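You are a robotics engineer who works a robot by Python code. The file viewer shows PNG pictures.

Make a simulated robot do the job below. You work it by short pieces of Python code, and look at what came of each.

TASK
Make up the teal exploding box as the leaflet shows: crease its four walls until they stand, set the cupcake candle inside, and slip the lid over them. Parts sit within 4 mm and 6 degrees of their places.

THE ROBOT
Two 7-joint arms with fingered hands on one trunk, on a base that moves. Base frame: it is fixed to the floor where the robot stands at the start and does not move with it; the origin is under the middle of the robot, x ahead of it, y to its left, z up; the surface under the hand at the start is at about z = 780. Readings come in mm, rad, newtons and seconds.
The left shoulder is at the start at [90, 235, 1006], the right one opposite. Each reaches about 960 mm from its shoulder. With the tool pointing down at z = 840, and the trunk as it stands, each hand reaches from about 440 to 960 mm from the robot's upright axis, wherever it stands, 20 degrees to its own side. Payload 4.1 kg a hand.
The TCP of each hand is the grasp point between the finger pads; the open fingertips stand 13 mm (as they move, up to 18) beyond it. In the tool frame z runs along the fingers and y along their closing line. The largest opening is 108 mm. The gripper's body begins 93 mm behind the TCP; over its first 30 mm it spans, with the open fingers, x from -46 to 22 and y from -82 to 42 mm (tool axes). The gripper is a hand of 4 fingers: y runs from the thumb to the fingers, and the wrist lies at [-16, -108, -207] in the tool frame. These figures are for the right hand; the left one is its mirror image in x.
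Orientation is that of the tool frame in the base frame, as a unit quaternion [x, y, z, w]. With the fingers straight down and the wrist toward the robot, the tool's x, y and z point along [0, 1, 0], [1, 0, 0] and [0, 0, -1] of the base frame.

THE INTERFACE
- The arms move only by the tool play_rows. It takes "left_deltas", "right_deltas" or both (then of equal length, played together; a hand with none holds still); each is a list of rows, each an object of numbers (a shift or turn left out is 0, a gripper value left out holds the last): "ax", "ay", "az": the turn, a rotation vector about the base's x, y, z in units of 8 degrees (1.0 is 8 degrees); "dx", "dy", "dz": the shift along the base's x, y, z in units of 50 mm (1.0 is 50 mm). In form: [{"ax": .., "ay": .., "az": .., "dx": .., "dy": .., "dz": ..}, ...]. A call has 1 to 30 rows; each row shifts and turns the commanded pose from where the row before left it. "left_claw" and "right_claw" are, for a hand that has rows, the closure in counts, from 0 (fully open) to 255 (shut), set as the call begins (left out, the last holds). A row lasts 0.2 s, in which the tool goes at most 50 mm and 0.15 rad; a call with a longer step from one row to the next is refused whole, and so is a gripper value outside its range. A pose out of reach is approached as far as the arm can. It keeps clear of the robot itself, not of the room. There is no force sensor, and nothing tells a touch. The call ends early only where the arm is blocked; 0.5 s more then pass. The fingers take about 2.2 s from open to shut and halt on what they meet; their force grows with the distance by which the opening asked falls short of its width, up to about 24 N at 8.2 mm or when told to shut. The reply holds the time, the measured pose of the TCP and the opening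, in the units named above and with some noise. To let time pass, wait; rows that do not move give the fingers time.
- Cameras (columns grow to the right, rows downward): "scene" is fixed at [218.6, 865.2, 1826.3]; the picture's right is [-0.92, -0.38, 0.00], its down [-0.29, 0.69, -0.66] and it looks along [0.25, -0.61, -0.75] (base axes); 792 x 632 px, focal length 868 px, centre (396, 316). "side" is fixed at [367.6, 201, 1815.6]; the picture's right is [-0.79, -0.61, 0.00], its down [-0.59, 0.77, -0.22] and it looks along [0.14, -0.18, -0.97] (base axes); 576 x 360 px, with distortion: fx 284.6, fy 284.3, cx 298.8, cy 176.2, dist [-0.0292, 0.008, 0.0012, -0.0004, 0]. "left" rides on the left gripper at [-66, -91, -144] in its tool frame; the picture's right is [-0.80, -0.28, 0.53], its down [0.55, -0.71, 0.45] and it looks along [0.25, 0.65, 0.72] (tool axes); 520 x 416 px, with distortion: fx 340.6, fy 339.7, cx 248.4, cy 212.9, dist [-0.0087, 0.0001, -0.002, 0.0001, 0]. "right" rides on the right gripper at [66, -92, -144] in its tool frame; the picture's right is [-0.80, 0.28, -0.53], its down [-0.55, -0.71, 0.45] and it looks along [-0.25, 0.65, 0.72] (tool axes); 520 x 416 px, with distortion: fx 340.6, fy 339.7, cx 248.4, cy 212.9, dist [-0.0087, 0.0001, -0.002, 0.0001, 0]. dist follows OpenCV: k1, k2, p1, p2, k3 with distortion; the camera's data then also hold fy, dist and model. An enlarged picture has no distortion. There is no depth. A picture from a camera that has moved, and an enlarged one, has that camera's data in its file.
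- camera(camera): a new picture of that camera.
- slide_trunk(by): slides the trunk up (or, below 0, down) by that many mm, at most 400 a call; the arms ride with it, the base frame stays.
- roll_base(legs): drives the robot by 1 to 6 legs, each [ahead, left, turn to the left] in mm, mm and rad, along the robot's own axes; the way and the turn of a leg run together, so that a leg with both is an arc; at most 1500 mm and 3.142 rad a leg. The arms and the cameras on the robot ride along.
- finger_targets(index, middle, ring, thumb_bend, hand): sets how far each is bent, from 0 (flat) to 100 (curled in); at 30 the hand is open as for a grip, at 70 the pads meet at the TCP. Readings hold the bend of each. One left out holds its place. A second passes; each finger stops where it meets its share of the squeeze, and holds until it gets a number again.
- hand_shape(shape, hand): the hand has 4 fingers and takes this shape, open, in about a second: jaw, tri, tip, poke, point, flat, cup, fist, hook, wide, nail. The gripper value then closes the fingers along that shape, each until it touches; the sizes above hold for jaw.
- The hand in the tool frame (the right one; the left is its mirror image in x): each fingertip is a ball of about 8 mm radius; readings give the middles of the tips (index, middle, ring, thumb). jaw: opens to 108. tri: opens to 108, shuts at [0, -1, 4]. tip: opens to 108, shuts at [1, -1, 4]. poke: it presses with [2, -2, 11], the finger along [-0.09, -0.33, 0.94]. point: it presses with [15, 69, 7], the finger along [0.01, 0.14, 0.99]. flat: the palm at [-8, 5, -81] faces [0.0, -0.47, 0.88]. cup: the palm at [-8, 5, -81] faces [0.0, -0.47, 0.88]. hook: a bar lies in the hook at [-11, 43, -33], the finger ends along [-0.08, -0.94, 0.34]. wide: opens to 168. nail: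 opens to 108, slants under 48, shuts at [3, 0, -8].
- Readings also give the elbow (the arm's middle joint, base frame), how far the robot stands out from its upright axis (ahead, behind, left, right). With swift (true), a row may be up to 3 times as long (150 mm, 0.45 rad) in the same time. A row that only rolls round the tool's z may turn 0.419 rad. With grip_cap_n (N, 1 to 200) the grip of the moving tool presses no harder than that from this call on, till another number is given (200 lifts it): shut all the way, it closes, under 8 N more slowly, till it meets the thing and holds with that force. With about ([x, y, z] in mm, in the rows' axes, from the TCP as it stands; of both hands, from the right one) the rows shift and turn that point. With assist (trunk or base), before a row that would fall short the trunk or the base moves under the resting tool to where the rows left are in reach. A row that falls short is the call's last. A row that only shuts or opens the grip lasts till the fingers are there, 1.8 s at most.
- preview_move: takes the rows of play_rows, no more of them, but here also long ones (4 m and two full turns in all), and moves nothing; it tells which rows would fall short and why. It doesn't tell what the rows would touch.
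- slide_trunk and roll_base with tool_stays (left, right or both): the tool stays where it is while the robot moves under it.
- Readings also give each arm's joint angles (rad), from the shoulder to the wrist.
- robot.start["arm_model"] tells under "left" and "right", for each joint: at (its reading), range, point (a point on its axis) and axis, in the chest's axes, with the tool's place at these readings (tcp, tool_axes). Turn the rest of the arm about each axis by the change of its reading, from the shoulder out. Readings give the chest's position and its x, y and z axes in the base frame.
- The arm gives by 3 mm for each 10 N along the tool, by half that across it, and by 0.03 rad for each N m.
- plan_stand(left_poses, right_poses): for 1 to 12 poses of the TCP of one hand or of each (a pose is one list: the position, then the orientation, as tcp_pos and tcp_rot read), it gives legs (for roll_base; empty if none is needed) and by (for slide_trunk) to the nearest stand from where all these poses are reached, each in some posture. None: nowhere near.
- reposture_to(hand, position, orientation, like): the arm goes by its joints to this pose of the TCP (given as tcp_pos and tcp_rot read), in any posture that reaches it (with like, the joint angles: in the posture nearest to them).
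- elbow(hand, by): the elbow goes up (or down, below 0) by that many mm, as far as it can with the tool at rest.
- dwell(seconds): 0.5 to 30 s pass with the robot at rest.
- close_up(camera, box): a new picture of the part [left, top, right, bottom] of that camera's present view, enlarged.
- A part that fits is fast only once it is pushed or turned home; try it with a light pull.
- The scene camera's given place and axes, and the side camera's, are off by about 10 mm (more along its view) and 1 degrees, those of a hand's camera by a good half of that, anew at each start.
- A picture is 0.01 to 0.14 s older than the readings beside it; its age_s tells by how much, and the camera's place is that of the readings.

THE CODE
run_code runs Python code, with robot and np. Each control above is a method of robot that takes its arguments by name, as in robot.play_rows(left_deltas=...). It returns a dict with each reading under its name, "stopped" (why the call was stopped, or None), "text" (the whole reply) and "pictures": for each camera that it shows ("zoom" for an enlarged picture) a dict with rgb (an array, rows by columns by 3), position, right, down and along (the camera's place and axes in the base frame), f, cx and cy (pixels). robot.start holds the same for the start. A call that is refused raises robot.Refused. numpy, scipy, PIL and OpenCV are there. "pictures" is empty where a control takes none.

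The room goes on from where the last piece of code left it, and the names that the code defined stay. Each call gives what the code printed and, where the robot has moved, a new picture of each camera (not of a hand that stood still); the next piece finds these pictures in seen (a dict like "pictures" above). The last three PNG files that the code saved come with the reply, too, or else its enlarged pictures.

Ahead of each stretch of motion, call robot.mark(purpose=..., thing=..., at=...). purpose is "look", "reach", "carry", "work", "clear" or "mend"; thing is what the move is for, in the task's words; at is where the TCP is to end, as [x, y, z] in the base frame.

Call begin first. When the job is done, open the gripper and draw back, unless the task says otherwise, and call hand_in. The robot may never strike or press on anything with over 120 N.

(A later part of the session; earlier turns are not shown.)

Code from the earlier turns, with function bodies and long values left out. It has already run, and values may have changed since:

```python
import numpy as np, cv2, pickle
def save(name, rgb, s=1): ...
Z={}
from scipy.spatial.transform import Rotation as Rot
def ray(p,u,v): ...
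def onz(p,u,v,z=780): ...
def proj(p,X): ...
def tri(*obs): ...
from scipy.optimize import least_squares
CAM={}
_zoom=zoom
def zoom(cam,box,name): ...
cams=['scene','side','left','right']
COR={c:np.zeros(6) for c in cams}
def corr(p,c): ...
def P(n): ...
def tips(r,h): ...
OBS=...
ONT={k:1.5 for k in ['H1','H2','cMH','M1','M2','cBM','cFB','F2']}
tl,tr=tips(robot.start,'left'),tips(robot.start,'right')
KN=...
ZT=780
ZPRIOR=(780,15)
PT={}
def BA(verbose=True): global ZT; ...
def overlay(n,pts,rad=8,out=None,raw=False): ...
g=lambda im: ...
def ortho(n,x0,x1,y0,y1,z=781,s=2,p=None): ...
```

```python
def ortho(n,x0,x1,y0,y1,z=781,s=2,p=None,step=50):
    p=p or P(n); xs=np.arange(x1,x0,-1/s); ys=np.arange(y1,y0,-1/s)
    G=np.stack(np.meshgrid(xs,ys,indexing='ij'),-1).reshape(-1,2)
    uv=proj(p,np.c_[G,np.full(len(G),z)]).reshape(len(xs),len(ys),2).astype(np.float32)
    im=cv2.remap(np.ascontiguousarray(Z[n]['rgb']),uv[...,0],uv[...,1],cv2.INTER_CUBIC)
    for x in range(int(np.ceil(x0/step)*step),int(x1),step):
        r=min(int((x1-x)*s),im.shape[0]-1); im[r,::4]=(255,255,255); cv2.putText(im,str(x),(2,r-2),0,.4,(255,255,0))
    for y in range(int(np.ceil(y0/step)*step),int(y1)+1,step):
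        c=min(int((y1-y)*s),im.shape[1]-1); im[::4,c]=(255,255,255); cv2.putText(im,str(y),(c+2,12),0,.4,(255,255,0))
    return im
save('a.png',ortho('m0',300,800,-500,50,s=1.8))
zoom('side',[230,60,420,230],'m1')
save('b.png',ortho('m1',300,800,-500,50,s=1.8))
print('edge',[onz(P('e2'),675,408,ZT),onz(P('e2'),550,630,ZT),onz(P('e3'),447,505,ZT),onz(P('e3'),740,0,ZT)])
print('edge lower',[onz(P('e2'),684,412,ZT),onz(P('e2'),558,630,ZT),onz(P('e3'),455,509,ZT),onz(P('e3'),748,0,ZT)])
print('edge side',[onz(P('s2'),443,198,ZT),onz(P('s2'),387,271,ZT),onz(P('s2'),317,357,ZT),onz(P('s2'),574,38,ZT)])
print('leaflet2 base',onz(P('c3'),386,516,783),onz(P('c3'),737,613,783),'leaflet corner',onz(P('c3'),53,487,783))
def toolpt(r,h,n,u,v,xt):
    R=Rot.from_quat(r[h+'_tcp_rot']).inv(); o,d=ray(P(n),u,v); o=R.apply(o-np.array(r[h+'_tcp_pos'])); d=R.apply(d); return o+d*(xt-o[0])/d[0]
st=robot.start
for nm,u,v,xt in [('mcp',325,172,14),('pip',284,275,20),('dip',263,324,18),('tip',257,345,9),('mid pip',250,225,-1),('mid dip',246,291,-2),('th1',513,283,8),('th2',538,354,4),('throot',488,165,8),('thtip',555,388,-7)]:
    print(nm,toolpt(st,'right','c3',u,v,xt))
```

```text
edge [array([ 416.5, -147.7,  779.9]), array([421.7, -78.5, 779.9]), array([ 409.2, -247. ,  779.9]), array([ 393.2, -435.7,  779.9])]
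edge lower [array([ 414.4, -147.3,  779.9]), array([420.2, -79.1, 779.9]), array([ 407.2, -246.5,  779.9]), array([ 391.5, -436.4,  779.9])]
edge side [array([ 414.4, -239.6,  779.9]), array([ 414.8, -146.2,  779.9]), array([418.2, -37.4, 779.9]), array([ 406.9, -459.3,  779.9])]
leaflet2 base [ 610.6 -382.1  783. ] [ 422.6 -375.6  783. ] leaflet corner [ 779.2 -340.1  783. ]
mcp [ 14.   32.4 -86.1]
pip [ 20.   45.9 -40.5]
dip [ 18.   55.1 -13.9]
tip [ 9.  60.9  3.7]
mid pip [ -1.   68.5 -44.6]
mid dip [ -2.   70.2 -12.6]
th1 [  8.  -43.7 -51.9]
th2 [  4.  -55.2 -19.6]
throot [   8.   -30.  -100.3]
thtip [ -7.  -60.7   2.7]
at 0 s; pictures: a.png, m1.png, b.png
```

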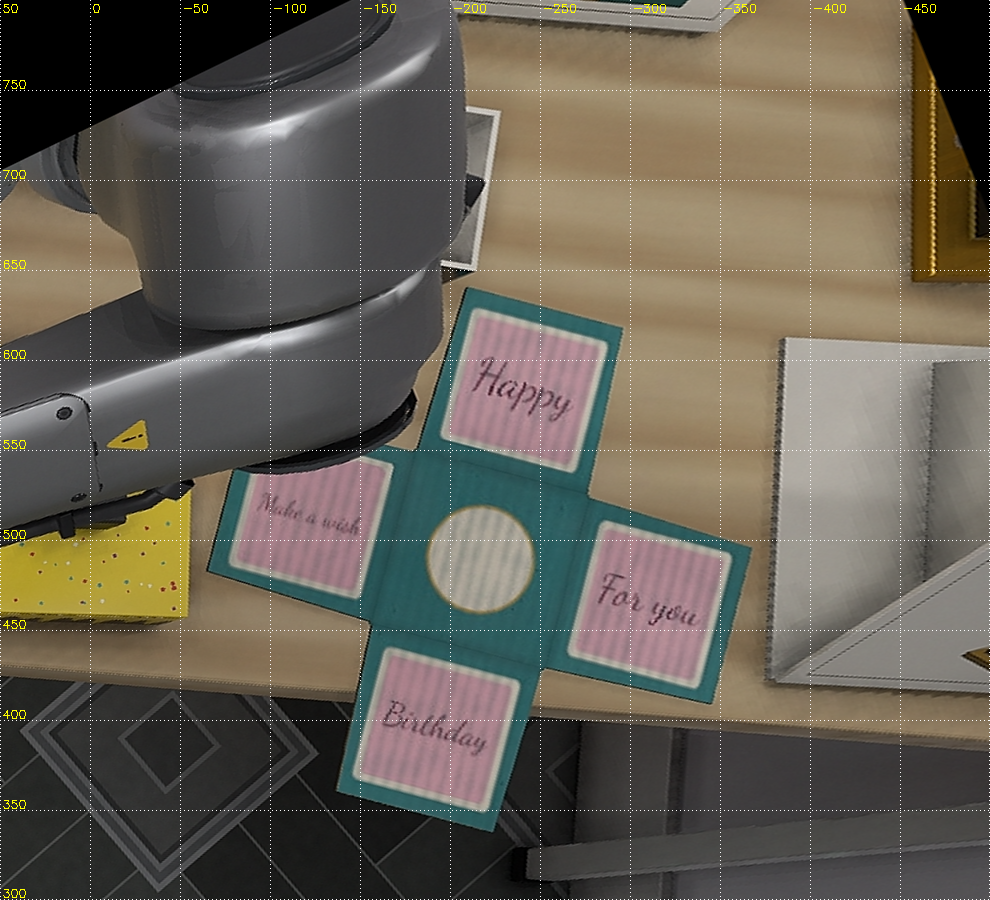

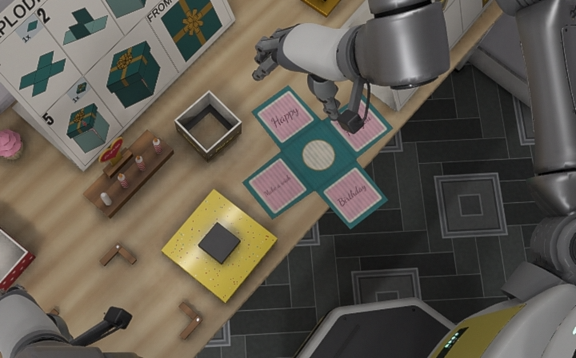

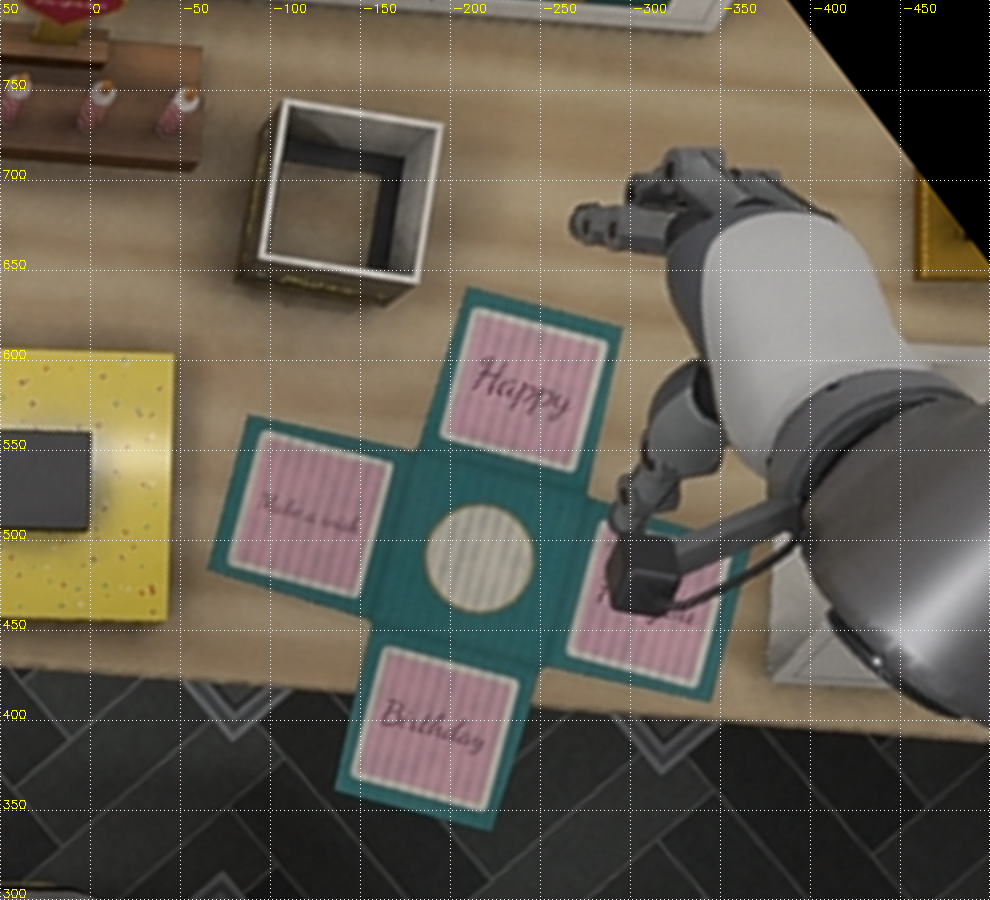

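```python
AM=robot.start['arm_model']
R0=Rot.from_matrix(np.array([[0,1,0],[1,0,0],[0,0,-1.]]).T)
def ori(yaw,pitch=0,roll=0):
    return Rot.from_euler('z',yaw,degrees=True)*Rot.from_euler('y',-pitch,degrees=True)*Rot.from_euler('x',roll,degrees=True)*R0
def fk(h,q):
    m=AM[h]; R=np.eye(3); t=np.zeros(3); pts=[]
    for i in range(7):
        a=np.array(m['axis'][i]); a=a/np.linalg.norm(a); p=np.array(m['point'][i]); pts.append(R@p+t)
        Ri=Rot.from_rotvec(a*(q[i]-m['at'][i])).as_matrix(); t=t+R@(p-Ri@p); R=R@Ri
    return R@np.array(m['tcp'])+t, R@np.array(m['tool_axes']).T, pts
def ik(h,pos,R,stand,q0,wq=0.0):
    x,y,hd,dz=stand; Rc=Rot.from_euler('z',hd,degrees=True).as_matrix(); c=np.array([x,y,992.6+dz])+Rc@[5,1,0]
    p=Rc.T@(np.array(pos)-c); Rm=Rc.T@R.as_matrix(); rg=np.array(AM[h]['range']); mid=rg.mean(1); hw=(rg[:,1]-rg[:,0])/2
    def f(q):
        a,b,_=fk(h,q); return np.r_[(a-p),200*Rot.from_matrix(b@Rm.T).as_rotvec(),3*((q-mid)/hw)**3,0.6*(q-q0)]
    s=least_squares(f,np.clip(q0,rg[:,0]+1e-3,rg[:,1]-1e-3),bounds=(rg[:,0],rg[:,1]))
    a,b,pts=fk(h,s.x); marg=np.minimum(s.x-rg[:,0],rg[:,1]-s.x)
    return s.x,np.linalg.norm(s.fun[:6]),marg.min(),int(marg.argmin()),Rc@pts[3]+c,Rc@pts[5]+c
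TIPF=np.array([20,114,-30.])
def Rp(tip,yaw,pitch): R=ori(yaw,pitch); return np.array(tip)-R.apply(TIPF),R
RP=[Rp((385,-330,765),25,8),Rp((440,-230,860),45,3),Rp((335,-160,765),0,8),Rp((450,-205,860),0,3)]
LP=[((500,-160,793),ori(-104)),((430,-260,855),ori(-104)),((500,-230,855),ori(-24)),((480,-120,793),ori(-60)),((500,-230,855),ori(-24)),((470,-190,855),ori(15)),((480,-160,855),ori(60))]
np.set_printoptions(precision=2)
for stand in [(-150,-190,0,0),(-150,-190,0,150),(-200,-190,0,100),(-200,-280,0,100),(-150,-280,0,200)]:
    print(stand)
    for h,PP in(('right',RP),('left',LP)):
        q=np.array(AM[h]['at'])
        for p,R in PP:
            q,e,m,j,el,wr=ik(h,p,R,stand,q); print('  ',h[0],q,'err %.1f marg %.2f j%d'%(e,m,j),el.round(),wr.round())
np.set_printoptions(precision=1)
```

```text
(-150, -190, 0, 0)
   r [ 0.61  1.35 -0.71  2.45 -2.33  1.05 -2.25] err 0.1 marg 0.07 j3 [  73. -781.  941.] [ 179. -466.  909.]
   r [ 1.38  1.29 -1.27  2.08 -1.71  0.82 -2.73] err 0.1 marg 0.27 j6 [ 176. -723. 1067.] [ 302. -419. 1025.]
   r [ 2.07  0.18 -1.88  2.33 -2.14  1.46 -0.43] err 0.1 marg 0.18 j3 [ 275. -297. 1167.] [  90. -196.  909.]
   r [ 1.99  0.77 -1.71  2.19 -1.98  1.28 -1.19] err 0.0 marg 0.32 j3 [ 265. -518. 1203.] [ 219. -241. 1025.]
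   l [ 1.26  0.66 -0.92  1.52  1.83 -1.35 -0.77] err 0.0 marg 0.66 j5 [298. 178. 952.] [ 542.  -59. 1000.]
   l [ 1.43  0.61 -1.02  1.71  1.85 -1.22 -0.46] err 0.0 marg 0.79 j5 [ 314.  141. 1004.] [ 472. -159. 1062.]
   l [ 1.56  0.7  -1.35  1.92  1.04 -1.22  1.24] err 0.0 marg 0.60 j3 [ 308.  157. 1052.] [ 408. -171. 1062.]
   l [ 1.27  0.95 -1.18  1.98  1.35 -0.94  0.29] err 0.0 marg 0.53 j3 [253. 270. 991.] [ 440.  -18. 1000.]
   l [ 1.58  0.7  -1.38  1.92  1.05 -1.19  1.26] err 0.0 marg 0.60 j3 [ 307.  157. 1062.] [ 408. -171. 1062.]
   l [ 1.85  0.69 -1.66  2.03  1.18 -1.43  2.06] err 0.0 marg 0.48 j3 [ 294.  123. 1150.] [ 361. -202. 1062.]
   l [ 2.09  0.5  -1.9   1.78  1.7  -1.51  2.58] err 0.0 marg 0.42 j6 [ 275.   32. 1211.] [ 412. -246. 1062.]
(-150, -190, 0, 150)
   r [ 0.29  1.12 -0.75  2.25 -2.68  0.89 -2.37] err 0.1 marg 0.18 j4 [  29. -759.  977.] [ 179. -466.  909.]
   r [ 1.36  1.15 -1.62  2.03 -2.13  0.56 -2.45] err 0.0 marg 0.48 j3 [ 211. -697. 1184.] [ 302. -419. 1025.]
   r [ 1.68  0.02 -2.08  2.12 -2.45  1.58 -0.42] err 0.1 marg 0.40 j3 [ 303. -289. 1150.] [  90. -196.  909.]
   r [ 1.75  0.56 -1.87  2.14 -2.34  1.3  -0.95] err 0.0 marg 0.37 j3 [ 315. -471. 1247.] [ 219. -241. 1025.]
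   l [ 1.06  0.55 -0.96  1.42  1.66 -1.25 -0.92] err 0.0 marg 0.76 j5 [ 278.  162. 1013.] [ 542.  -59. 1000.]
   l [ 1.2   0.53 -1.11  1.68  1.64 -1.11 -0.56] err 0.0 marg 0.83 j3 [ 300.  139. 1057.] [ 472. -159. 1062.]
   l [ 1.18  0.56 -1.29  1.83  0.68 -1.24  1.18] err 0.0 marg 0.68 j3 [ 295.  151. 1049.] [ 408. -171. 1062.]
   l [ 0.98  0.81 -1.18  1.87  1.08 -0.86  0.22] err 0.0 marg 0.65 j3 [ 236.  256. 1028.] [ 440.  -18. 1000.]
   l [ 1.22  0.57 -1.34  1.84  0.7  -1.21  1.21] err 0.0 marg 0.68 j3 [ 298.  153. 1062.] [ 408. -171. 1062.]
   l [ 1.47  0.58 -1.64  1.96  0.82 -1.51  2.08] err 0.0 marg 0.50 j5 [ 317.  127. 1146.] [ 361. -202. 1062.]
   l [ 1.74  0.42 -1.87  1.75  1.4  -1.55  2.72] err 0.0 marg 0.28 j6 [ 322.   41. 1229.] [ 412. -246. 1062.]
(-200, -190, 0, 100)
   r [ 0.61  1.22 -0.94  2.2  -2.54  0.86 -2.26] err 0.1 marg 0.31 j3 [  45. -761.  995.] [ 179. -466.  909.]
   r [ 1.47  1.16 -1.65  1.89 -1.8   0.52 -2.73] err 0.1 marg 0.27 j6 [ 166. -688. 1164.] [ 302. -419. 1025.]
   r [ 1.77  0.19 -2.    2.13 -2.4   1.48 -0.56] err 0.1 marg 0.38 j3 [ 264. -334. 1159.] [  90. -196.  909.]
   r [ 1.78  0.68 -1.78  2.04 -2.22  1.23 -1.19] err 0.0 marg 0.47 j3 [ 252. -510. 1219.] [ 219. -241. 1025.]
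   l [ 1.19  0.49 -0.92  1.19  1.74 -1.35 -1.02] err 0.0 marg 0.66 j5 [ 252.  126. 1003.] [ 542.  -59. 1000.]
   l [ 1.3   0.49 -1.05  1.49  1.75 -1.2  -0.67] err 0.0 marg 0.81 j5 [ 264.  114. 1043.] [ 472. -159. 1062.]
   l [ 1.3   0.56 -1.27  1.7   0.84 -1.19  1.08] err 0.0 marg 0.82 j3 [ 259.  137. 1044.] [ 408. -171. 1062.]
   l [ 1.1   0.79 -1.13  1.73  1.26 -0.91  0.09] err 0.0 marg 0.78 j3 [ 210.  237. 1010.] [ 440.  -18. 1000.]
   l [ 1.34  0.57 -1.31  1.7   0.86 -1.16  1.11] err 0.0 marg 0.81 j3 [ 261.  138. 1056.] [ 408. -171. 1062.]
   l [ 1.57  0.59 -1.61  1.83  0.94 -1.44  1.96] err 0.0 marg 0.57 j5 [ 269.  119. 1136.] [ 361. -202. 1062.]
   l [ 1.82  0.42 -1.86  1.59  1.47 -1.54  2.55] err 0.0 marg 0.45 j6 [ 266.   31. 1205.] [ 412. -246. 1062.]
(-200, -280, 0, 100)
   r [ 0.81  1.   -1.11  2.22 -2.67  1.09 -2.07] err 0.1 marg 0.19 j4 [ 123. -791.  972.] [ 179. -466.  909.]
   r [ 1.56  0.93 -1.66  1.86 -1.97  0.6  -2.41] err 0.0 marg 0.59 j6 [ 219. -706. 1170.] [ 302. -419. 1025.]
   r [ 1.82  0.02 -1.91  1.9  -2.27  1.43 -0.66] err 0.0 marg 0.43 j1 [ 244. -361. 1155.] [  90. -196.  909.]
   r [ 1.87  0.44 -1.79  1.86 -2.11  1.22 -1.14] err 0.0 marg 0.66 j3 [ 260. -501. 1229.] [ 219. -241. 1025.]
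   l [ 1.14  0.64 -0.9   1.24  1.8  -1.39 -1.12] err 0.0 marg 0.61 j5 [ 235.   96. 1007.] [ 542.  -59. 1000.]
   l [ 1.24  0.68 -1.02  1.6   1.82 -1.23 -0.75] err 0.0 marg 0.77 j5 [ 243.   97. 1044.] [ 472. -159. 1062.]
   l [ 1.21  0.74 -1.19  1.82  0.86 -1.17  0.98] err 0.0 marg 0.70 j3 [ 231.  121. 1037.] [ 408. -171. 1062.]
   l [ 1.01  0.93 -1.03  1.75  1.39 -0.93 -0.1 ] err 0.0 marg 0.76 j3 [ 173.  199. 1011.] [ 440.  -18. 1000.]
   l [ 1.23  0.75 -1.23  1.82  0.87 -1.14  1.  ] err 0.0 marg 0.69 j3 [ 232.  123. 1047.] [ 408. -171. 1062.]
   l [ 1.46  0.8  -1.55  1.96  0.86 -1.43  1.86] err 0.0 marg 0.55 j3 [ 242.  113. 1121.] [ 361. -202. 1062.]
   l [ 1.74  0.64 -1.83  1.76  1.34 -1.56  2.52] err 0.0 marg 0.45 j5 [ 259.   30. 1199.] [ 412. -246. 1062.]
(-150, -280, 0, 200)
   r [ 0.2   0.76 -0.72  2.16 -2.86  1.04 -2.53] err 0.2 marg 0.00 j4 [  20. -763.  912.] [ 179. -466.  909.]
   r [ 1.22  0.88 -1.48  1.95 -2.34  0.75 -2.29] err 0.0 marg 0.52 j4 [ 260. -723. 1155.] [ 302. -419. 1025.]
   r [ 1.53 -0.11 -2.    1.8  -2.46  1.57 -0.61] err 0.1 marg 0.29 j1 [ 282. -349. 1136.] [  90. -196.  909.]
   r [ 1.74  0.27 -1.9   1.89 -2.29  1.28 -0.89] err 0.0 marg 0.57 j4 [ 320. -456. 1260.] [ 219. -241. 1025.]
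   l [ 0.94  0.64 -0.91  1.38  1.69 -1.27 -1.11] err 0.0 marg 0.73 j5 [ 249.  117. 1042.] [ 542.  -59. 1000.]
   l [ 1.05  0.68 -1.07  1.74  1.64 -1.11 -0.71] err 0.0 marg 0.77 j3 [ 266.  116. 1078.] [ 472. -159. 1062.]
   l [ 0.93  0.67 -1.14  1.89  0.59 -1.2   0.99] err 0.0 marg 0.63 j3 [ 241.  126. 1036.] [ 408. -171. 1062.]
   l [ 0.8   0.9  -1.05  1.82  1.17 -0.83 -0.06] err 0.0 marg 0.70 j3 [ 186.  208. 1047.] [ 440.  -18. 1000.]
   l [ 0.96  0.69 -1.19  1.89  0.6  -1.17  1.03] err 0.0 marg 0.62 j3 [ 246.  129. 1049.] [ 408. -171. 1062.]
   l [ 1.17  0.73 -1.5   2.02  0.58 -1.52  1.91] err 0.0 marg 0.48 j5 [ 274.  124. 1114.] [ 361. -202. 1062.]
   l [ 1.49  0.62 -1.78  1.85  1.13 -1.64  2.68] err 0.1 marg 0.33 j6 [ 315.   50. 1207.] [ 412. -246. 1062.]
at 0 s; pictures: none, as the robot has not moved
```

```python
zoom('side',[300,40,576,360],'fl')
zoom('side',[0,0,576,360],'fl2')
save('a.png',ortho('fl2',-900,700,-1300,700,z=0,s=.5,step=200))
print('wall base',onz(P('m0'),550,252,0),onz(P('m0'),790,328,0),'leg',onz(P('m0'),640,312,0))
print(robot.plan_stand(left_poses=[list(p)+list(R.as_quat()) for p,R in LP],right_poses=[list(p)+list(R.as_quat()) for p,R in RP]))
```

```text
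wall base [  526.4 -1116.3     0. ] [  199.7 -1093.4     0. ] leg [  386.7 -1049.8     0. ]
{'stopped': None, 'text': 'legs: [[0.0, -75.0, 0.0]]\nby: 300.0', 'legs': [[0.0, -75.0, 0.0]], 'by': 300.0, 'pictures': {}}
at 0 s; pictures: scene, side, fl.png, fl2.png, a.png
```

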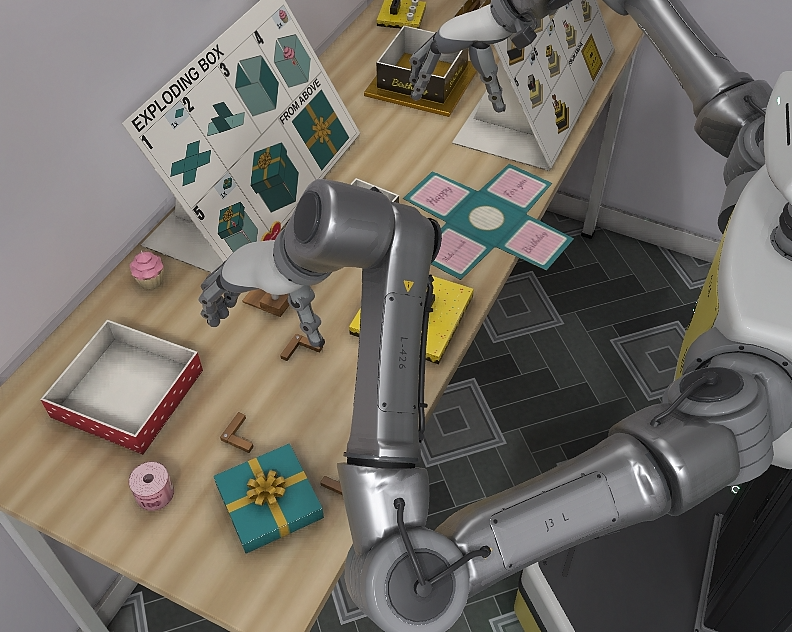

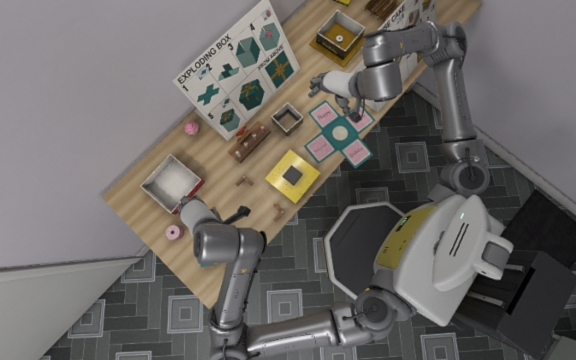

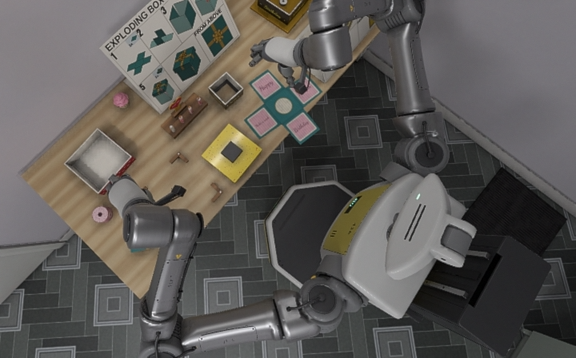

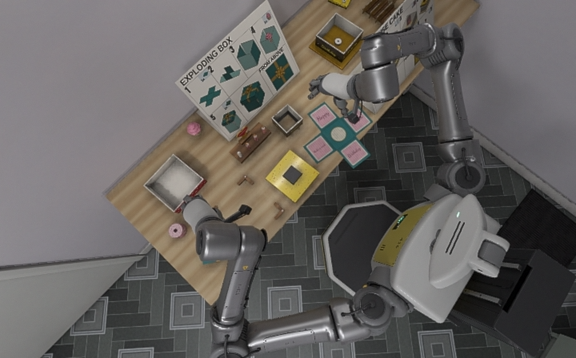

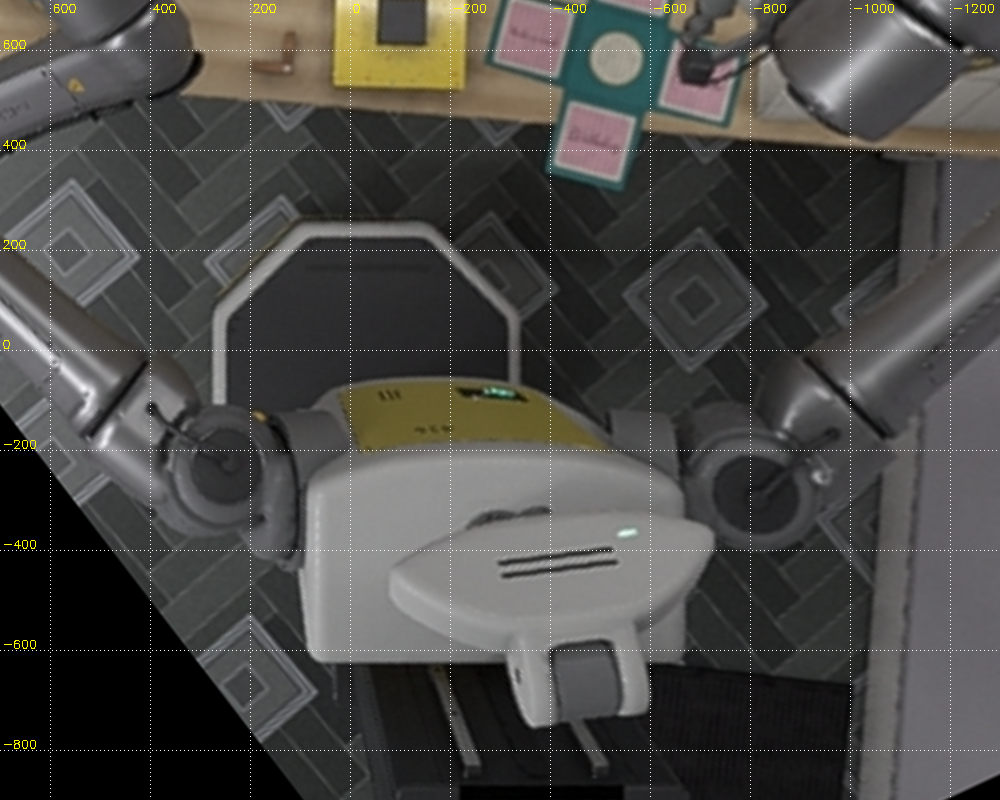

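```python
CMD={}; LAST={}
def meas(r,h): return np.array(r[h+'_tcp_pos'],float),Rot.from_quat(r[h+'_tcp_rot'])
def sync(r,hs=('left','right')):
    for h in hs: CMD[h]=meas(r,h)
def ypr(R):
    e=(R*R0.inv()).as_euler('ZYX',degrees=True); return np.array([e[0],-e[1],e[2]])
def show(r):
    LAST['r']=r
    if r.get('stopped'): print('STOPPED',r['stopped'])
    for h in('left','right'):
        p,R=meas(r,h); s=''
        if h in CMD: s='err %s %s'%(p-CMD[h][0],np.degrees((R*CMD[h][1].inv()).as_rotvec()))
        print(h[0],p,ypr(R),s,'open',r[h+'_opening'],'bend',r[h+'_bend'],'elb',r[h+'_elbow'])
    print('t',r['clock'])
def path(h,wps,start=None):
    p,R=start or CMD[h]; out=[]
    for w in wps:
        q,Q=np.array(w[0],float),(w[1] if w[1] is not None else R); st=w[2] if len(w)>2 else 35; da=w[3] if len(w)>3 else 7.5
        rv=(Q*R.inv()).as_rotvec(); n=max(1,int(np.ceil(max(np.linalg.norm(q-p)/st,np.degrees(np.linalg.norm(rv))/da)-1e-6)))
        for i in range(1,n+1): out.append((p+(q-p)*i/n,Rot.from_rotvec(rv*i/n)*R))
        p,R=q,Q
    return out
def rows(h,poses,start=None):
    p,R=start or CMD[h]; out=[]
    for q,Q in poses:
        d=(q-p)/50; a=np.degrees((Q*R.inv()).as_rotvec())/8
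        out.append(dict(dx=float(d[0]),dy=float(d[1]),dz=float(d[2]),ax=float(a[0]),ay=float(a[1]),az=float(a[2]))); p,R=q,Q
    return out
def play(left=None,right=None,quiet=False,**kw):
    n=max(len(left or []),len(right or [])); PS={}
    for h,ps in(('left',left),('right',right)):
        if ps: PS[h]=list(ps)+[ps[-1]]*(n-len(ps))
    for i in range(0,n,30):
        a={h+'_deltas':rows(h,ps[i:i+30]) for h,ps in PS.items()}
        r=robot.play_rows(**a,**(kw if i==0 else {}))
        for h,ps in PS.items(): CMD[h]=ps[i:i+30][-1]
        if r.get('stopped'):
            show(r); print(r['text']); sync(r,PS.keys()); raise RuntimeError('stopped')
    LAST['r']=r
    if not quiet: show(r)
    return r
def prev(left=None,right=None):
    for h,ps in(('left',left),('right',right)):
        if ps:
            if len(ps)>30: ps=[ps[int(i)] for i in np.linspace(0,len(ps)-1,30)]
            print(h,robot.preview_move(**{h+'_deltas':rows(h,ps)})['text'])
robot.mark(purpose='reach',thing='teal exploding box',at=[337,-374,1147])
r=robot.slide_trunk(by=100); show(r)
r=robot.roll_base(legs=[[-200,-210,0]]); sync(r); show(r); print(r['text'])
```

```text
l [ 606.6  294.4 1124.9] [ 0.  -0.1  0.1]  open 107.5 bend [30.0, 30.0, 30.0, 30.0] elb [341.5, 524.7, 1112.8]
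r [ 538.5 -163.7 1146.8] [-0.  -0.2 -0.2]  open 107.7 bend [30.0, 30.0, 30.0, 30.0] elb [365.1, -476.7, 1218.9]
t 1.7
l [ 409.3   83.9 1124.8] [-0.2 -0.   0. ] err [0. 0. 0.] [0. 0. 0.] open 107.5 bend [30.0, 30.0, 30.0, 30.0] elb [145.0, 315.2, 1112.5]
r [ 339.  -374.9 1147.3] [-0.3 -0.   0. ] err [0. 0. 0.] [0. 0. 0.] open 107.7 bend [30.0, 30.0, 30.0, 30.0] elb [168.4, -687.6, 1223.2]
t 4.1
clock: 4.1
left_tcp_pos: [409.3, 83.9, 1124.8]
left_tcp_rot: [0.708, 0.706, 0.0, 0.0]
left_opening: 107.5
left_shape: jaw
left_bend: [30.0, 30.0, 30.0, 30.0]
left_fingertips: [[-9.1, 61.2, 3.9], [9.9, 61.7, 4.3], [28.6, 61.9, -0.1], [6.9, -61.0, 1.7]]
left_joint angles: [1.162, 1.152, -0.408, 2.1, 1.272, -1.861, 0.991]
left_elbow: [145.0, 315.2, 1112.5]
right_tcp_pos: [339.0, -374.9, 1147.3]
right_tcp_rot: [0.709, 0.705, 0.0, 0.0]
right_opening: 107.7
right_shape: jaw
right_bend: [30.0, 30.0, 30.0, 30.0]
right_fingertips: [[9.1, 61.0, 3.9], [-10.2, 61.5, 4.3], [-27.9, 61.9, 0.4], [-7.4, -60.9, 2.7]]
right_joint angles: [1.597, 1.126, -0.744, 1.897, -1.733, 1.808, -2.08]
right_elbow: [168.4, -687.6, 1223.2]
trunk travel left (down, up): [-598.0, 342.0]
robot x, y, heading: [-195.7, -208.7, -0.006]
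stands out: [687.0, 289.0, 607.0, 558.0]
chest position: [-193.0, -208.5, 1091.6]
chest axes: [[1.0, -0.003, -0.0033], [0.003, 1.0, 0.0001], [0.0033, -0.0001, 1.0]]
at 4 s; pictures: scene, right, left, side
```

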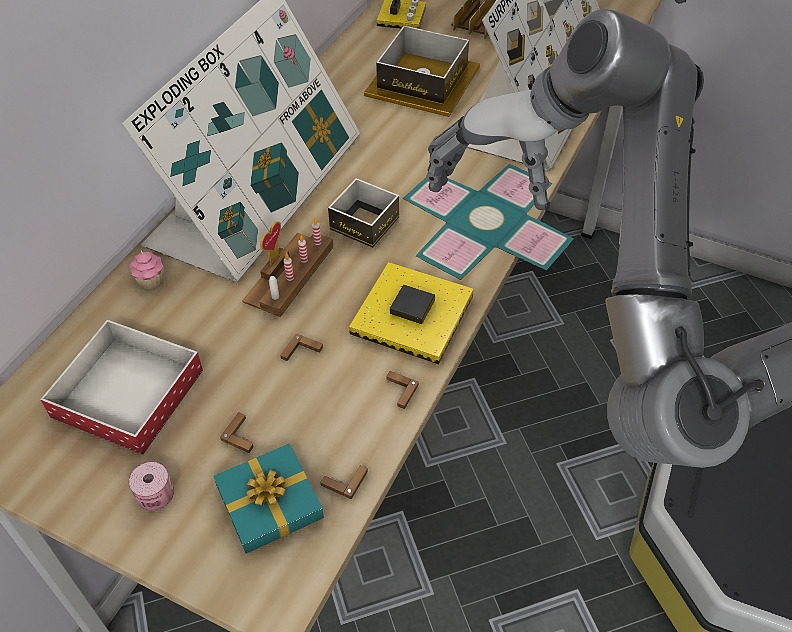

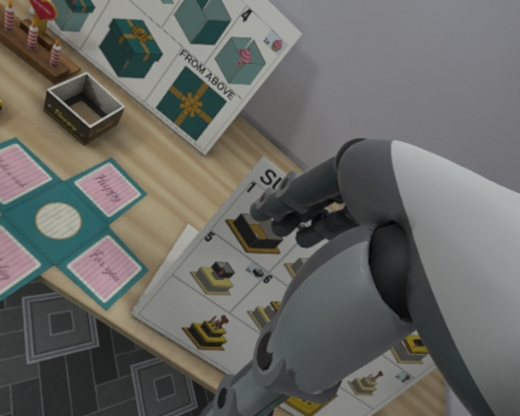

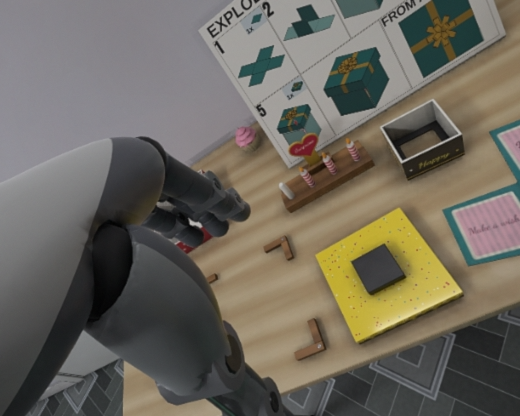

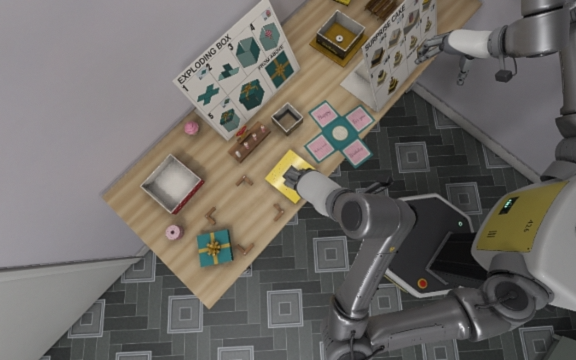

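```python
zoom('right',[0,130,200,320],'r2')
zoom('left',[300,80,520,350],'l3')
zoom('side',[170,205,290,280],'s5')
st1=LAST['r']
```

```text
at 4 s; pictures: r2.png, l3.png, s5.png
```

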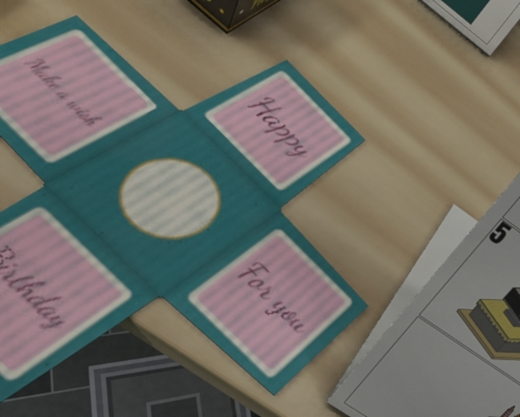

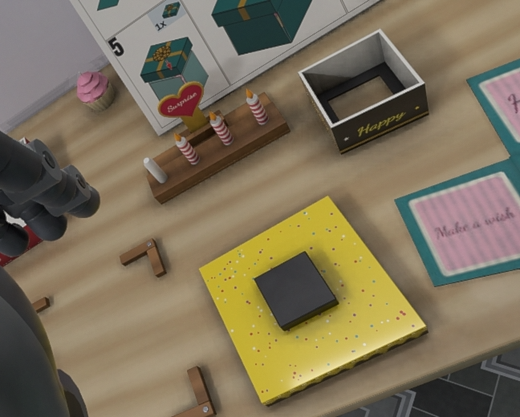

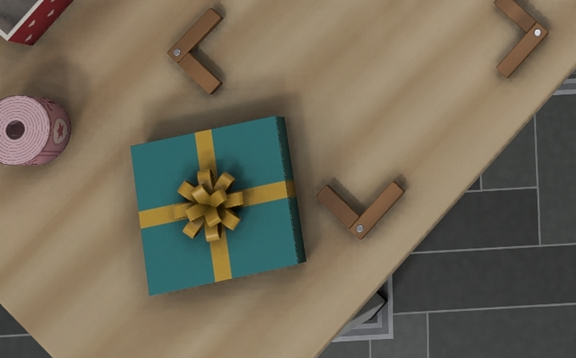

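```python
zoom('scene',[310,165,490,370],'c4')
zoom('side',[395,15,525,100],'s6')
zoom('right',[20,50,160,160],'r3')
```

```text
at 4 s; pictures: c4.png, s6.png, r3.png
```

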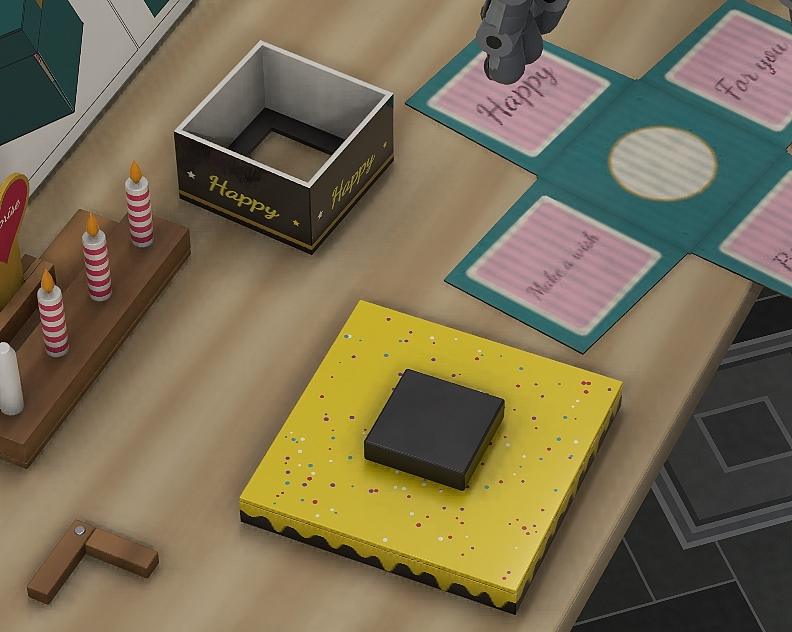

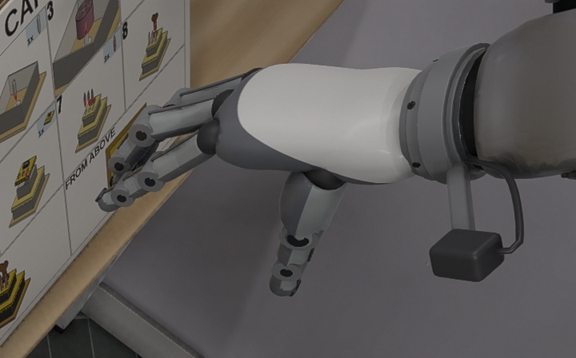

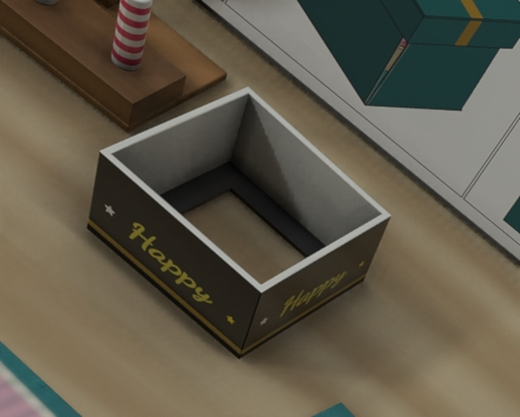

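```python
def add(k,*o): OBS.setdefault(k,[]).extend(o)
add('H1',('r2',287,60),('c4',405,103),('l3',466,80)); add('H2',('r2',365,141)); add('M2',('r2',77,16),('c4',444,280),('l3',394,200))
add('M1',('c4',584,351),('l3',435,286)); add('F1',('r2',369,306),('e3',232,69)); add('F2',('r2',274,395)); add('cHF',('r2',281,207),('e1',659,243))
add('cBM',('r2',44,186)); add('cFB',('r2',164,297)); ONT['F1']=1.5; ONT['cHF']=1.5
OBS['cMH']=[('e1',402,492),('r0',274,260),('r2',183,110)]
add('Kpp',('c4',175,130),('r3',248,87),('l3',298,71)); add('Kpm',('c4',261,41),('r3',391,216),('l3',380,29)); add('Kmm',('c4',394,93),('r3',261,293),('l3',425,83)); add('Kmp',('c4',311,186),('r3',99,152),('l3',331,127))
add('Kmm0',('c4',394,161),('r3',240,359),('l3',428,116)); ONT['Kmm0']=0
add('Kmp0',('c4',313,254),('r3',87,228),('l3',341,154)); ONT['Kmp0']=0
add('Ypm',('c4',360,299),('l3',329,196)); add('Ypp',('c4',239,498),('l3',199,268)); add('Ymm',('c4',623,381),('l3',427,327)); add('Ymp',('c4',517,593),('l3',262,402))
add('P1',('c4',79,531),('l3',150,245)); add('P2',('s5',177,52)); add('P3',('s5',537,33),('l3',205,409))
add('La',('s5',277,116)); add('Lb',('s5',131,146)); add('Lc',('s5',149,295),('lid0',229,539)); add('Ld',('s5',297,265),('lid0',586,374))
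add('Lc0',('lid0',241,581)); del OBS['Lc0']
t1=tips(st1,'right'); KN+= [('s6',112,200,t1[0]),('s6',283,285,t1[3]),('c4',505,66,tips(st1,'left')[2])]
BA()
for k in PT: print(k,PT[k],end='; ')
save('a.png',overlay('s6',t1))
```

```text
cost 34.95721590449412 ZT 780.2971640303457 +- 1.5981008506199186
scene [3.99, -3.09, 24.88, -1.07, 0.21, 0.53]
side [-2.99, -1.82, -2.08, -0.32, 0.07, 0.05]
left [-2.81, -8.32, -2.99, 0.08, -0.27, -0.61]
right [-0.62, -7.64, -5.82, 0.24, 0.08, -0.68]
  res H2 r2 [ 0.1 -1.2]
  res cBM r2 [ 0.6 -1. ]
  res cFB s2 [-1.2 -0.6]
  res Kpp r1 [-0.6 -1.2]
  res Kpp l3 [0.4 1.2]
  res Kpm r1 [1.6 0. ]
  res Kmm s2 [ 0.3 -2. ]
  res Kmm r1 [-0.2  1.2]
  res Kmp l3 [1.  0.7]
  res Ypm l3 [-1.5 -0.4]
  res P1 l3 [-0.2 -1.2]
  res Ra s4 [ 1.3 -1. ]
  res Rb s4 [1.  0.8]
  res Rb0 s4 [1.  1.7]
  res wick l1 [-0.1 -1.3]
  res cHF r2 [-0.1  1.7]
  res Kmm0 l3 [ 0.5 -1.3]
  res Ymp l3 [0.5 1.2]
  res kn c2 [ 0.5 -2.2]
  res kn s6 [ 1.  -0.8]
  res kn c4 [0.4 1.7]
H1 [ 639.7 -208.8  781.7]; H2 [ 616.9 -294.9  781.8]; cMH [ 549.9 -179.9  781.7]; M1 [482.6 -65.  781.8]; M2 [568.8 -86.9 781.8]; cBM [ 453.1 -154.6  781.8]; cFB [ 428.1 -251.6  781.7]; F2 [ 408.8 -343.6  781.9]; B1 [ 337.6 -221.6  781.8]; B2 [ 359.8 -135.7  782.6]; Kpp [726.  -92.8 830.8]; Kpm [ 712.9 -176.6  829.7]; Kmm [ 628.4 -163.2  830.2]; Kmp [641.3 -79.3 831.2]; Ypm [597.9 -40.7 800.5]; P1 [670.2 144.8 788.9]; P2 [684.4 337.9 789.7]; Ra [930.5 244.1 823.3]; Rb [775.  247.1 825.1]; Rc [778.4 401.7 824.8]; Rd [933.8 398.7 823.3]; Rb0 [775.5 247.7 780.3]; wick [946.7 118.8 844.7]; La [590.4 325.6 807. ]; Lb [660.5 407.8 807.4]; leafb [1004.9   57.6  778.7]; F1 [ 495.  -366.4  781.8]; cHF [ 524.  -275.8  781.9]; Kmm0 [ 628.7 -163.3  780.3]; Kmp0 [642.1 -78.9 780.4]; Ypp [602.5 104.3 799.3]; Ymm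 [452.2 -36.8 800.9]; Ymp [456.6 108.7 799.6]; P3 [476.5 160.4 793.2]; Lc [579.3 477.7 806.9]; Ld [508.9 397.  809.2];
at 4 s; pictures: a.png
```

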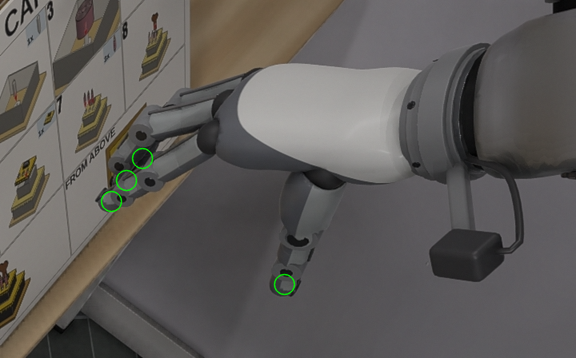

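```python
robot.mark(purpose='reach',thing='first wall of the teal exploding box',at=[250,-420,810])
r=robot.hand_shape(shape='point',hand='right'); print(r['right_fingertips'],r['right_bend'])
r=robot.finger_targets(index=0,hand='right'); print(r['right_fingertips'],r['right_bend']); show(r)
zoom('side',[395,15,525,100],'s7')
```

```text
[[13.2, 67.4, 0.4], [-10.8, -7.3, -57.1], [-27.1, -10.9, -61.1], [10.7, 36.8, -28.1]] [25.0, 98.0, 96.0, 93.0]
[[10.1, 80.4, -6.6], [-11.1, -6.4, -60.0], [-26.9, -11.0, -67.5], [11.2, 34.4, -28.1]] [16.0, 99.0, 100.0, 100.0]
l [ 410.5   85.9 1124.7] [-0.2 -0.2 -0. ] err [ 1.2  2.  -0.1] [0.  0.2 0. ] open 107.5 bend [30.0, 30.0, 30.0, 30.0] elb [145.0, 315.2, 1112.5]
r [ 338.9 -375.2 1147. ] [-0.3 -0.1 -0.1] err [-0.1 -0.3 -0.3] [-0.1  0.1  0. ] open 36.8 bend [16.0, 99.0, 100.0, 100.0] elb [166.0, -689.6, 1219.5]
t 7.7
at 8 s; pictures: scene, right, side, s7.png
```

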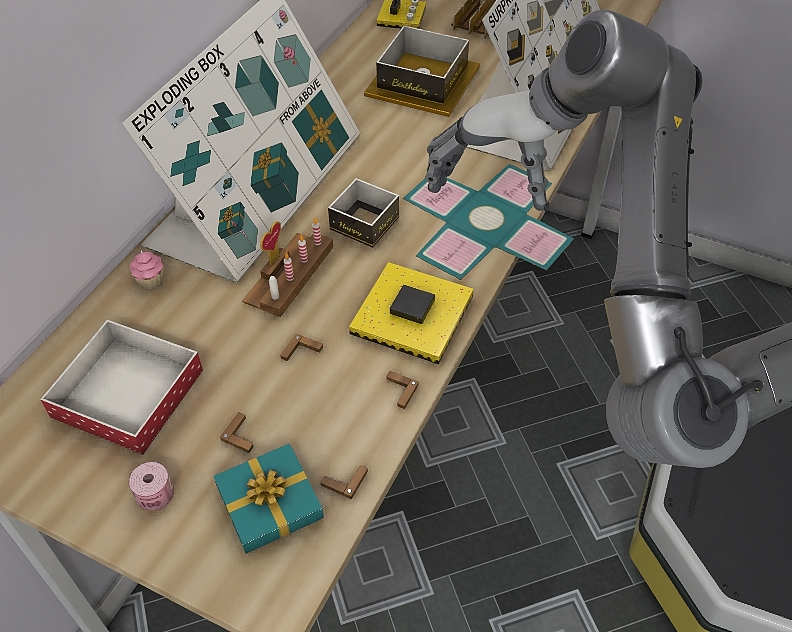

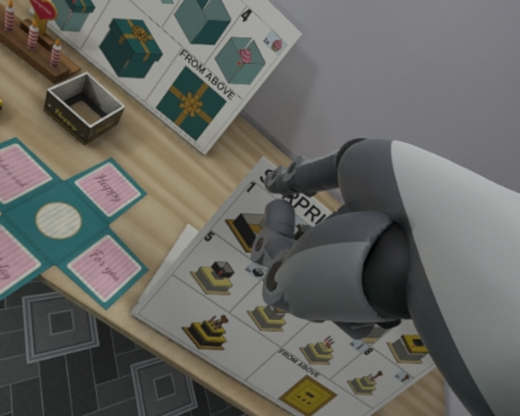

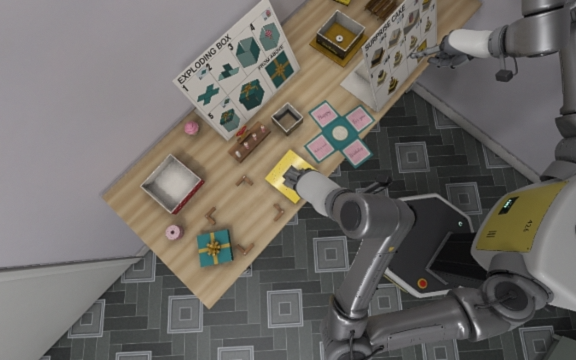

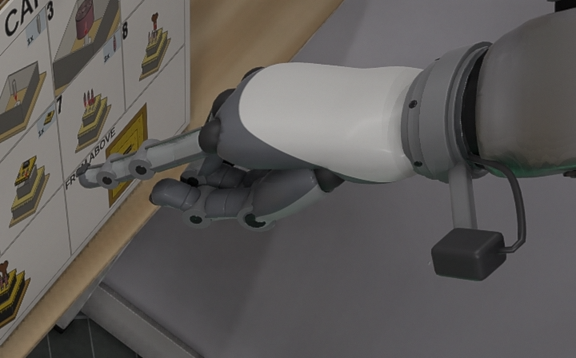

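```python
sync(LAST['r'])
BC=np.array([488.8,-215.5]); BY=-14.6
def bx(a,b,z,c=None,yaw=None):  # a: toward far, b: toward left, in the box frame
    c=BC if c is None else c; t=np.radians(BY if yaw is None else yaw)
    return np.array([c[0]+a*np.cos(t)-b*np.sin(t),c[1]+a*np.sin(t)+b*np.cos(t),z])
TIPF=np.array([8,112,-24.])
pL=bx(0,60,835)
L=path('left',[(bx(0,75,900),ori(BY-80),35),(pL,ori(BY-90),22)])
pr,Rr=Rp((335,-358,790),30,8)
Rr_=path('right',[(pr,Rr,30)])
print(len(L),len(Rr_),pr); prev(L,Rr_)
```

```text
17 14 [ 245.8 -418.7  750.6]
left every row is in reach
left fingertips at the last pose, as now bent (base frame): [[479.0, -216.0, 833.0], [497.0, -222.0, 833.0], [514.0, -226.0, 837.0], [525.0, -102.0, 834.0]]
right every row is in reach
right fingertips at the last pose, as now bent (base frame): [[310.0, -370.0, 768.0], [239.0, -436.0, 810.0], [242.0, -452.0, 817.0], [267.0, -394.0, 785.0]]
at 8 s; pictures: scene, side
```

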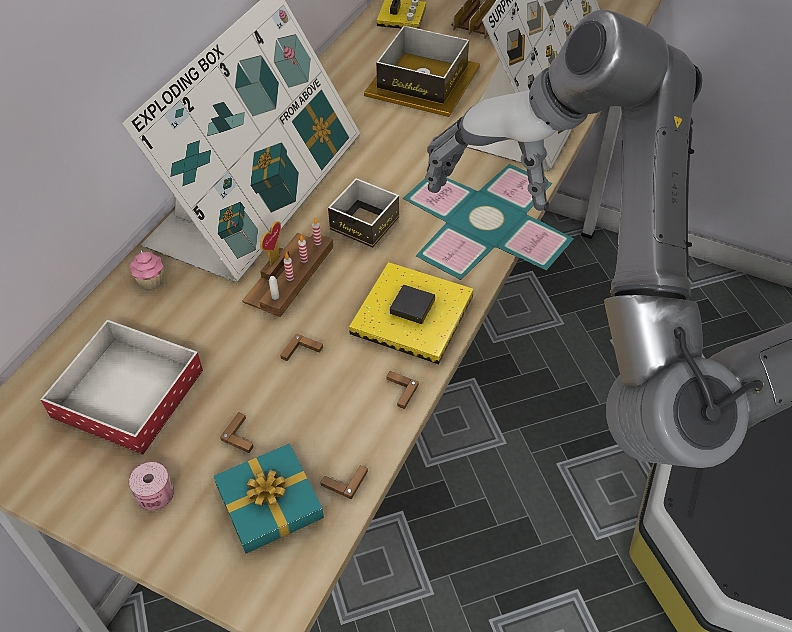

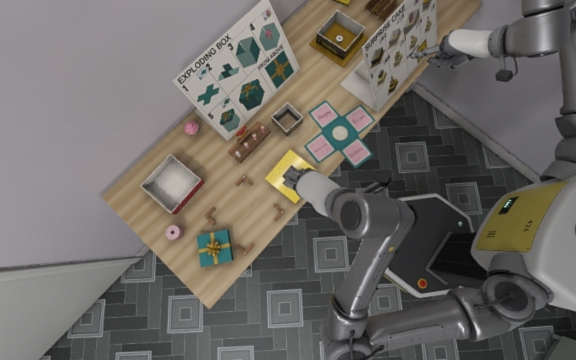

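```python
robot.mark(purpose='reach',thing='teal exploding box',at=pL.tolist())
r=play(L,Rr_,left_claw=150)
print(r['left_fingertips'],r['right_fingertips'])
print(tips(r,'left'),tips(r,'right'))
```

```text
l [ 502.1 -159.5  836.2] [-104.4   -0.     0. ] err [-1.8 -2.1  1.2] [0.  0.  0.2] open 45.1 bend [54.0, 53.0, 54.0, 54.0] elb [246.0, 114.9, 991.3]
r [ 246.8 -417.   751.8] [30.2  8.1  0.3] err [1.  1.7 1.2] [0.3 0.  0.3] open 54.3 bend [0.0, 99.0, 100.0, 100.0] elb [22.8, -800.9, 1044.2]
t 12.2
[[-9.2, 29.9, 3.4], [10.0, 30.1, 4.0], [26.9, 29.4, 0.2], [3.4, -31.5, 3.6]] [[12.7, 103.8, -26.4], [-11.1, -6.4, -60.0], [-26.9, -11.0, -67.5], [11.2, 34.4, -28.1]]
[[ 485.8 -186.2  832.8]
 [ 504.3 -191.1  832.2]
 [ 520.9 -194.7  836. ]
 [ 513.2 -129.8  832.6]] [[ 326.  -356.3  792.7]
 [ 239.7 -434.3  810.2]
 [ 242.9 -450.9  816.9]
 [ 267.2 -392.3  784.6]]
at 12 s; pictures: scene, right, left, side
```

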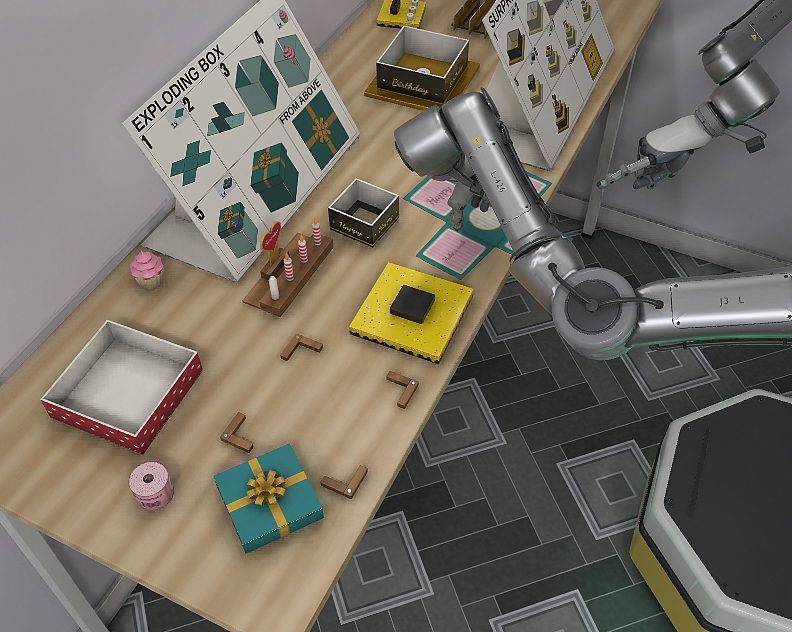

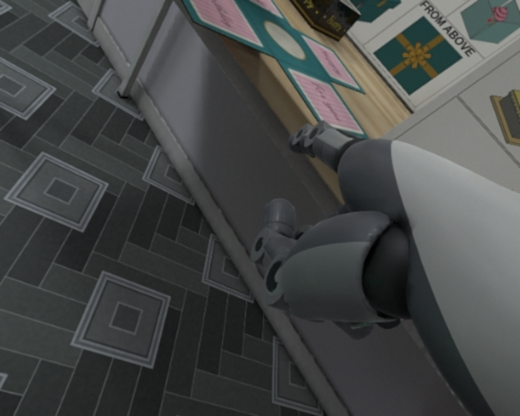

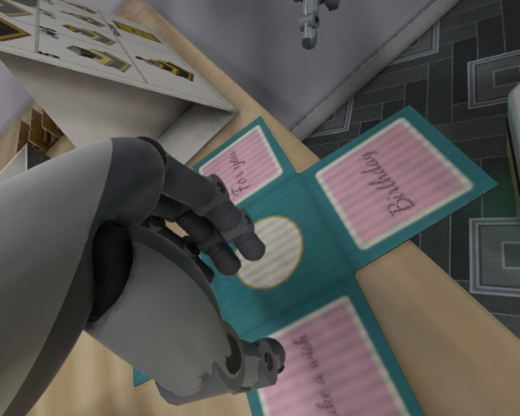

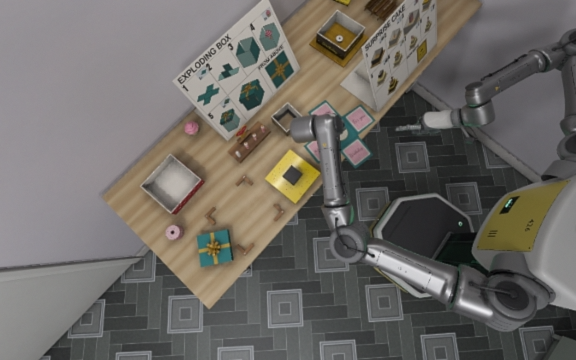

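```python
st2=LAST['r']
zoom('left',[180,0,520,300],'l4')
zoom('scene',[580,90,780,230],'c5')
zoom('right',[170,0,400,180],'r4')
```

```text
at 12 s; pictures: l4.png, c5.png, r4.png
```

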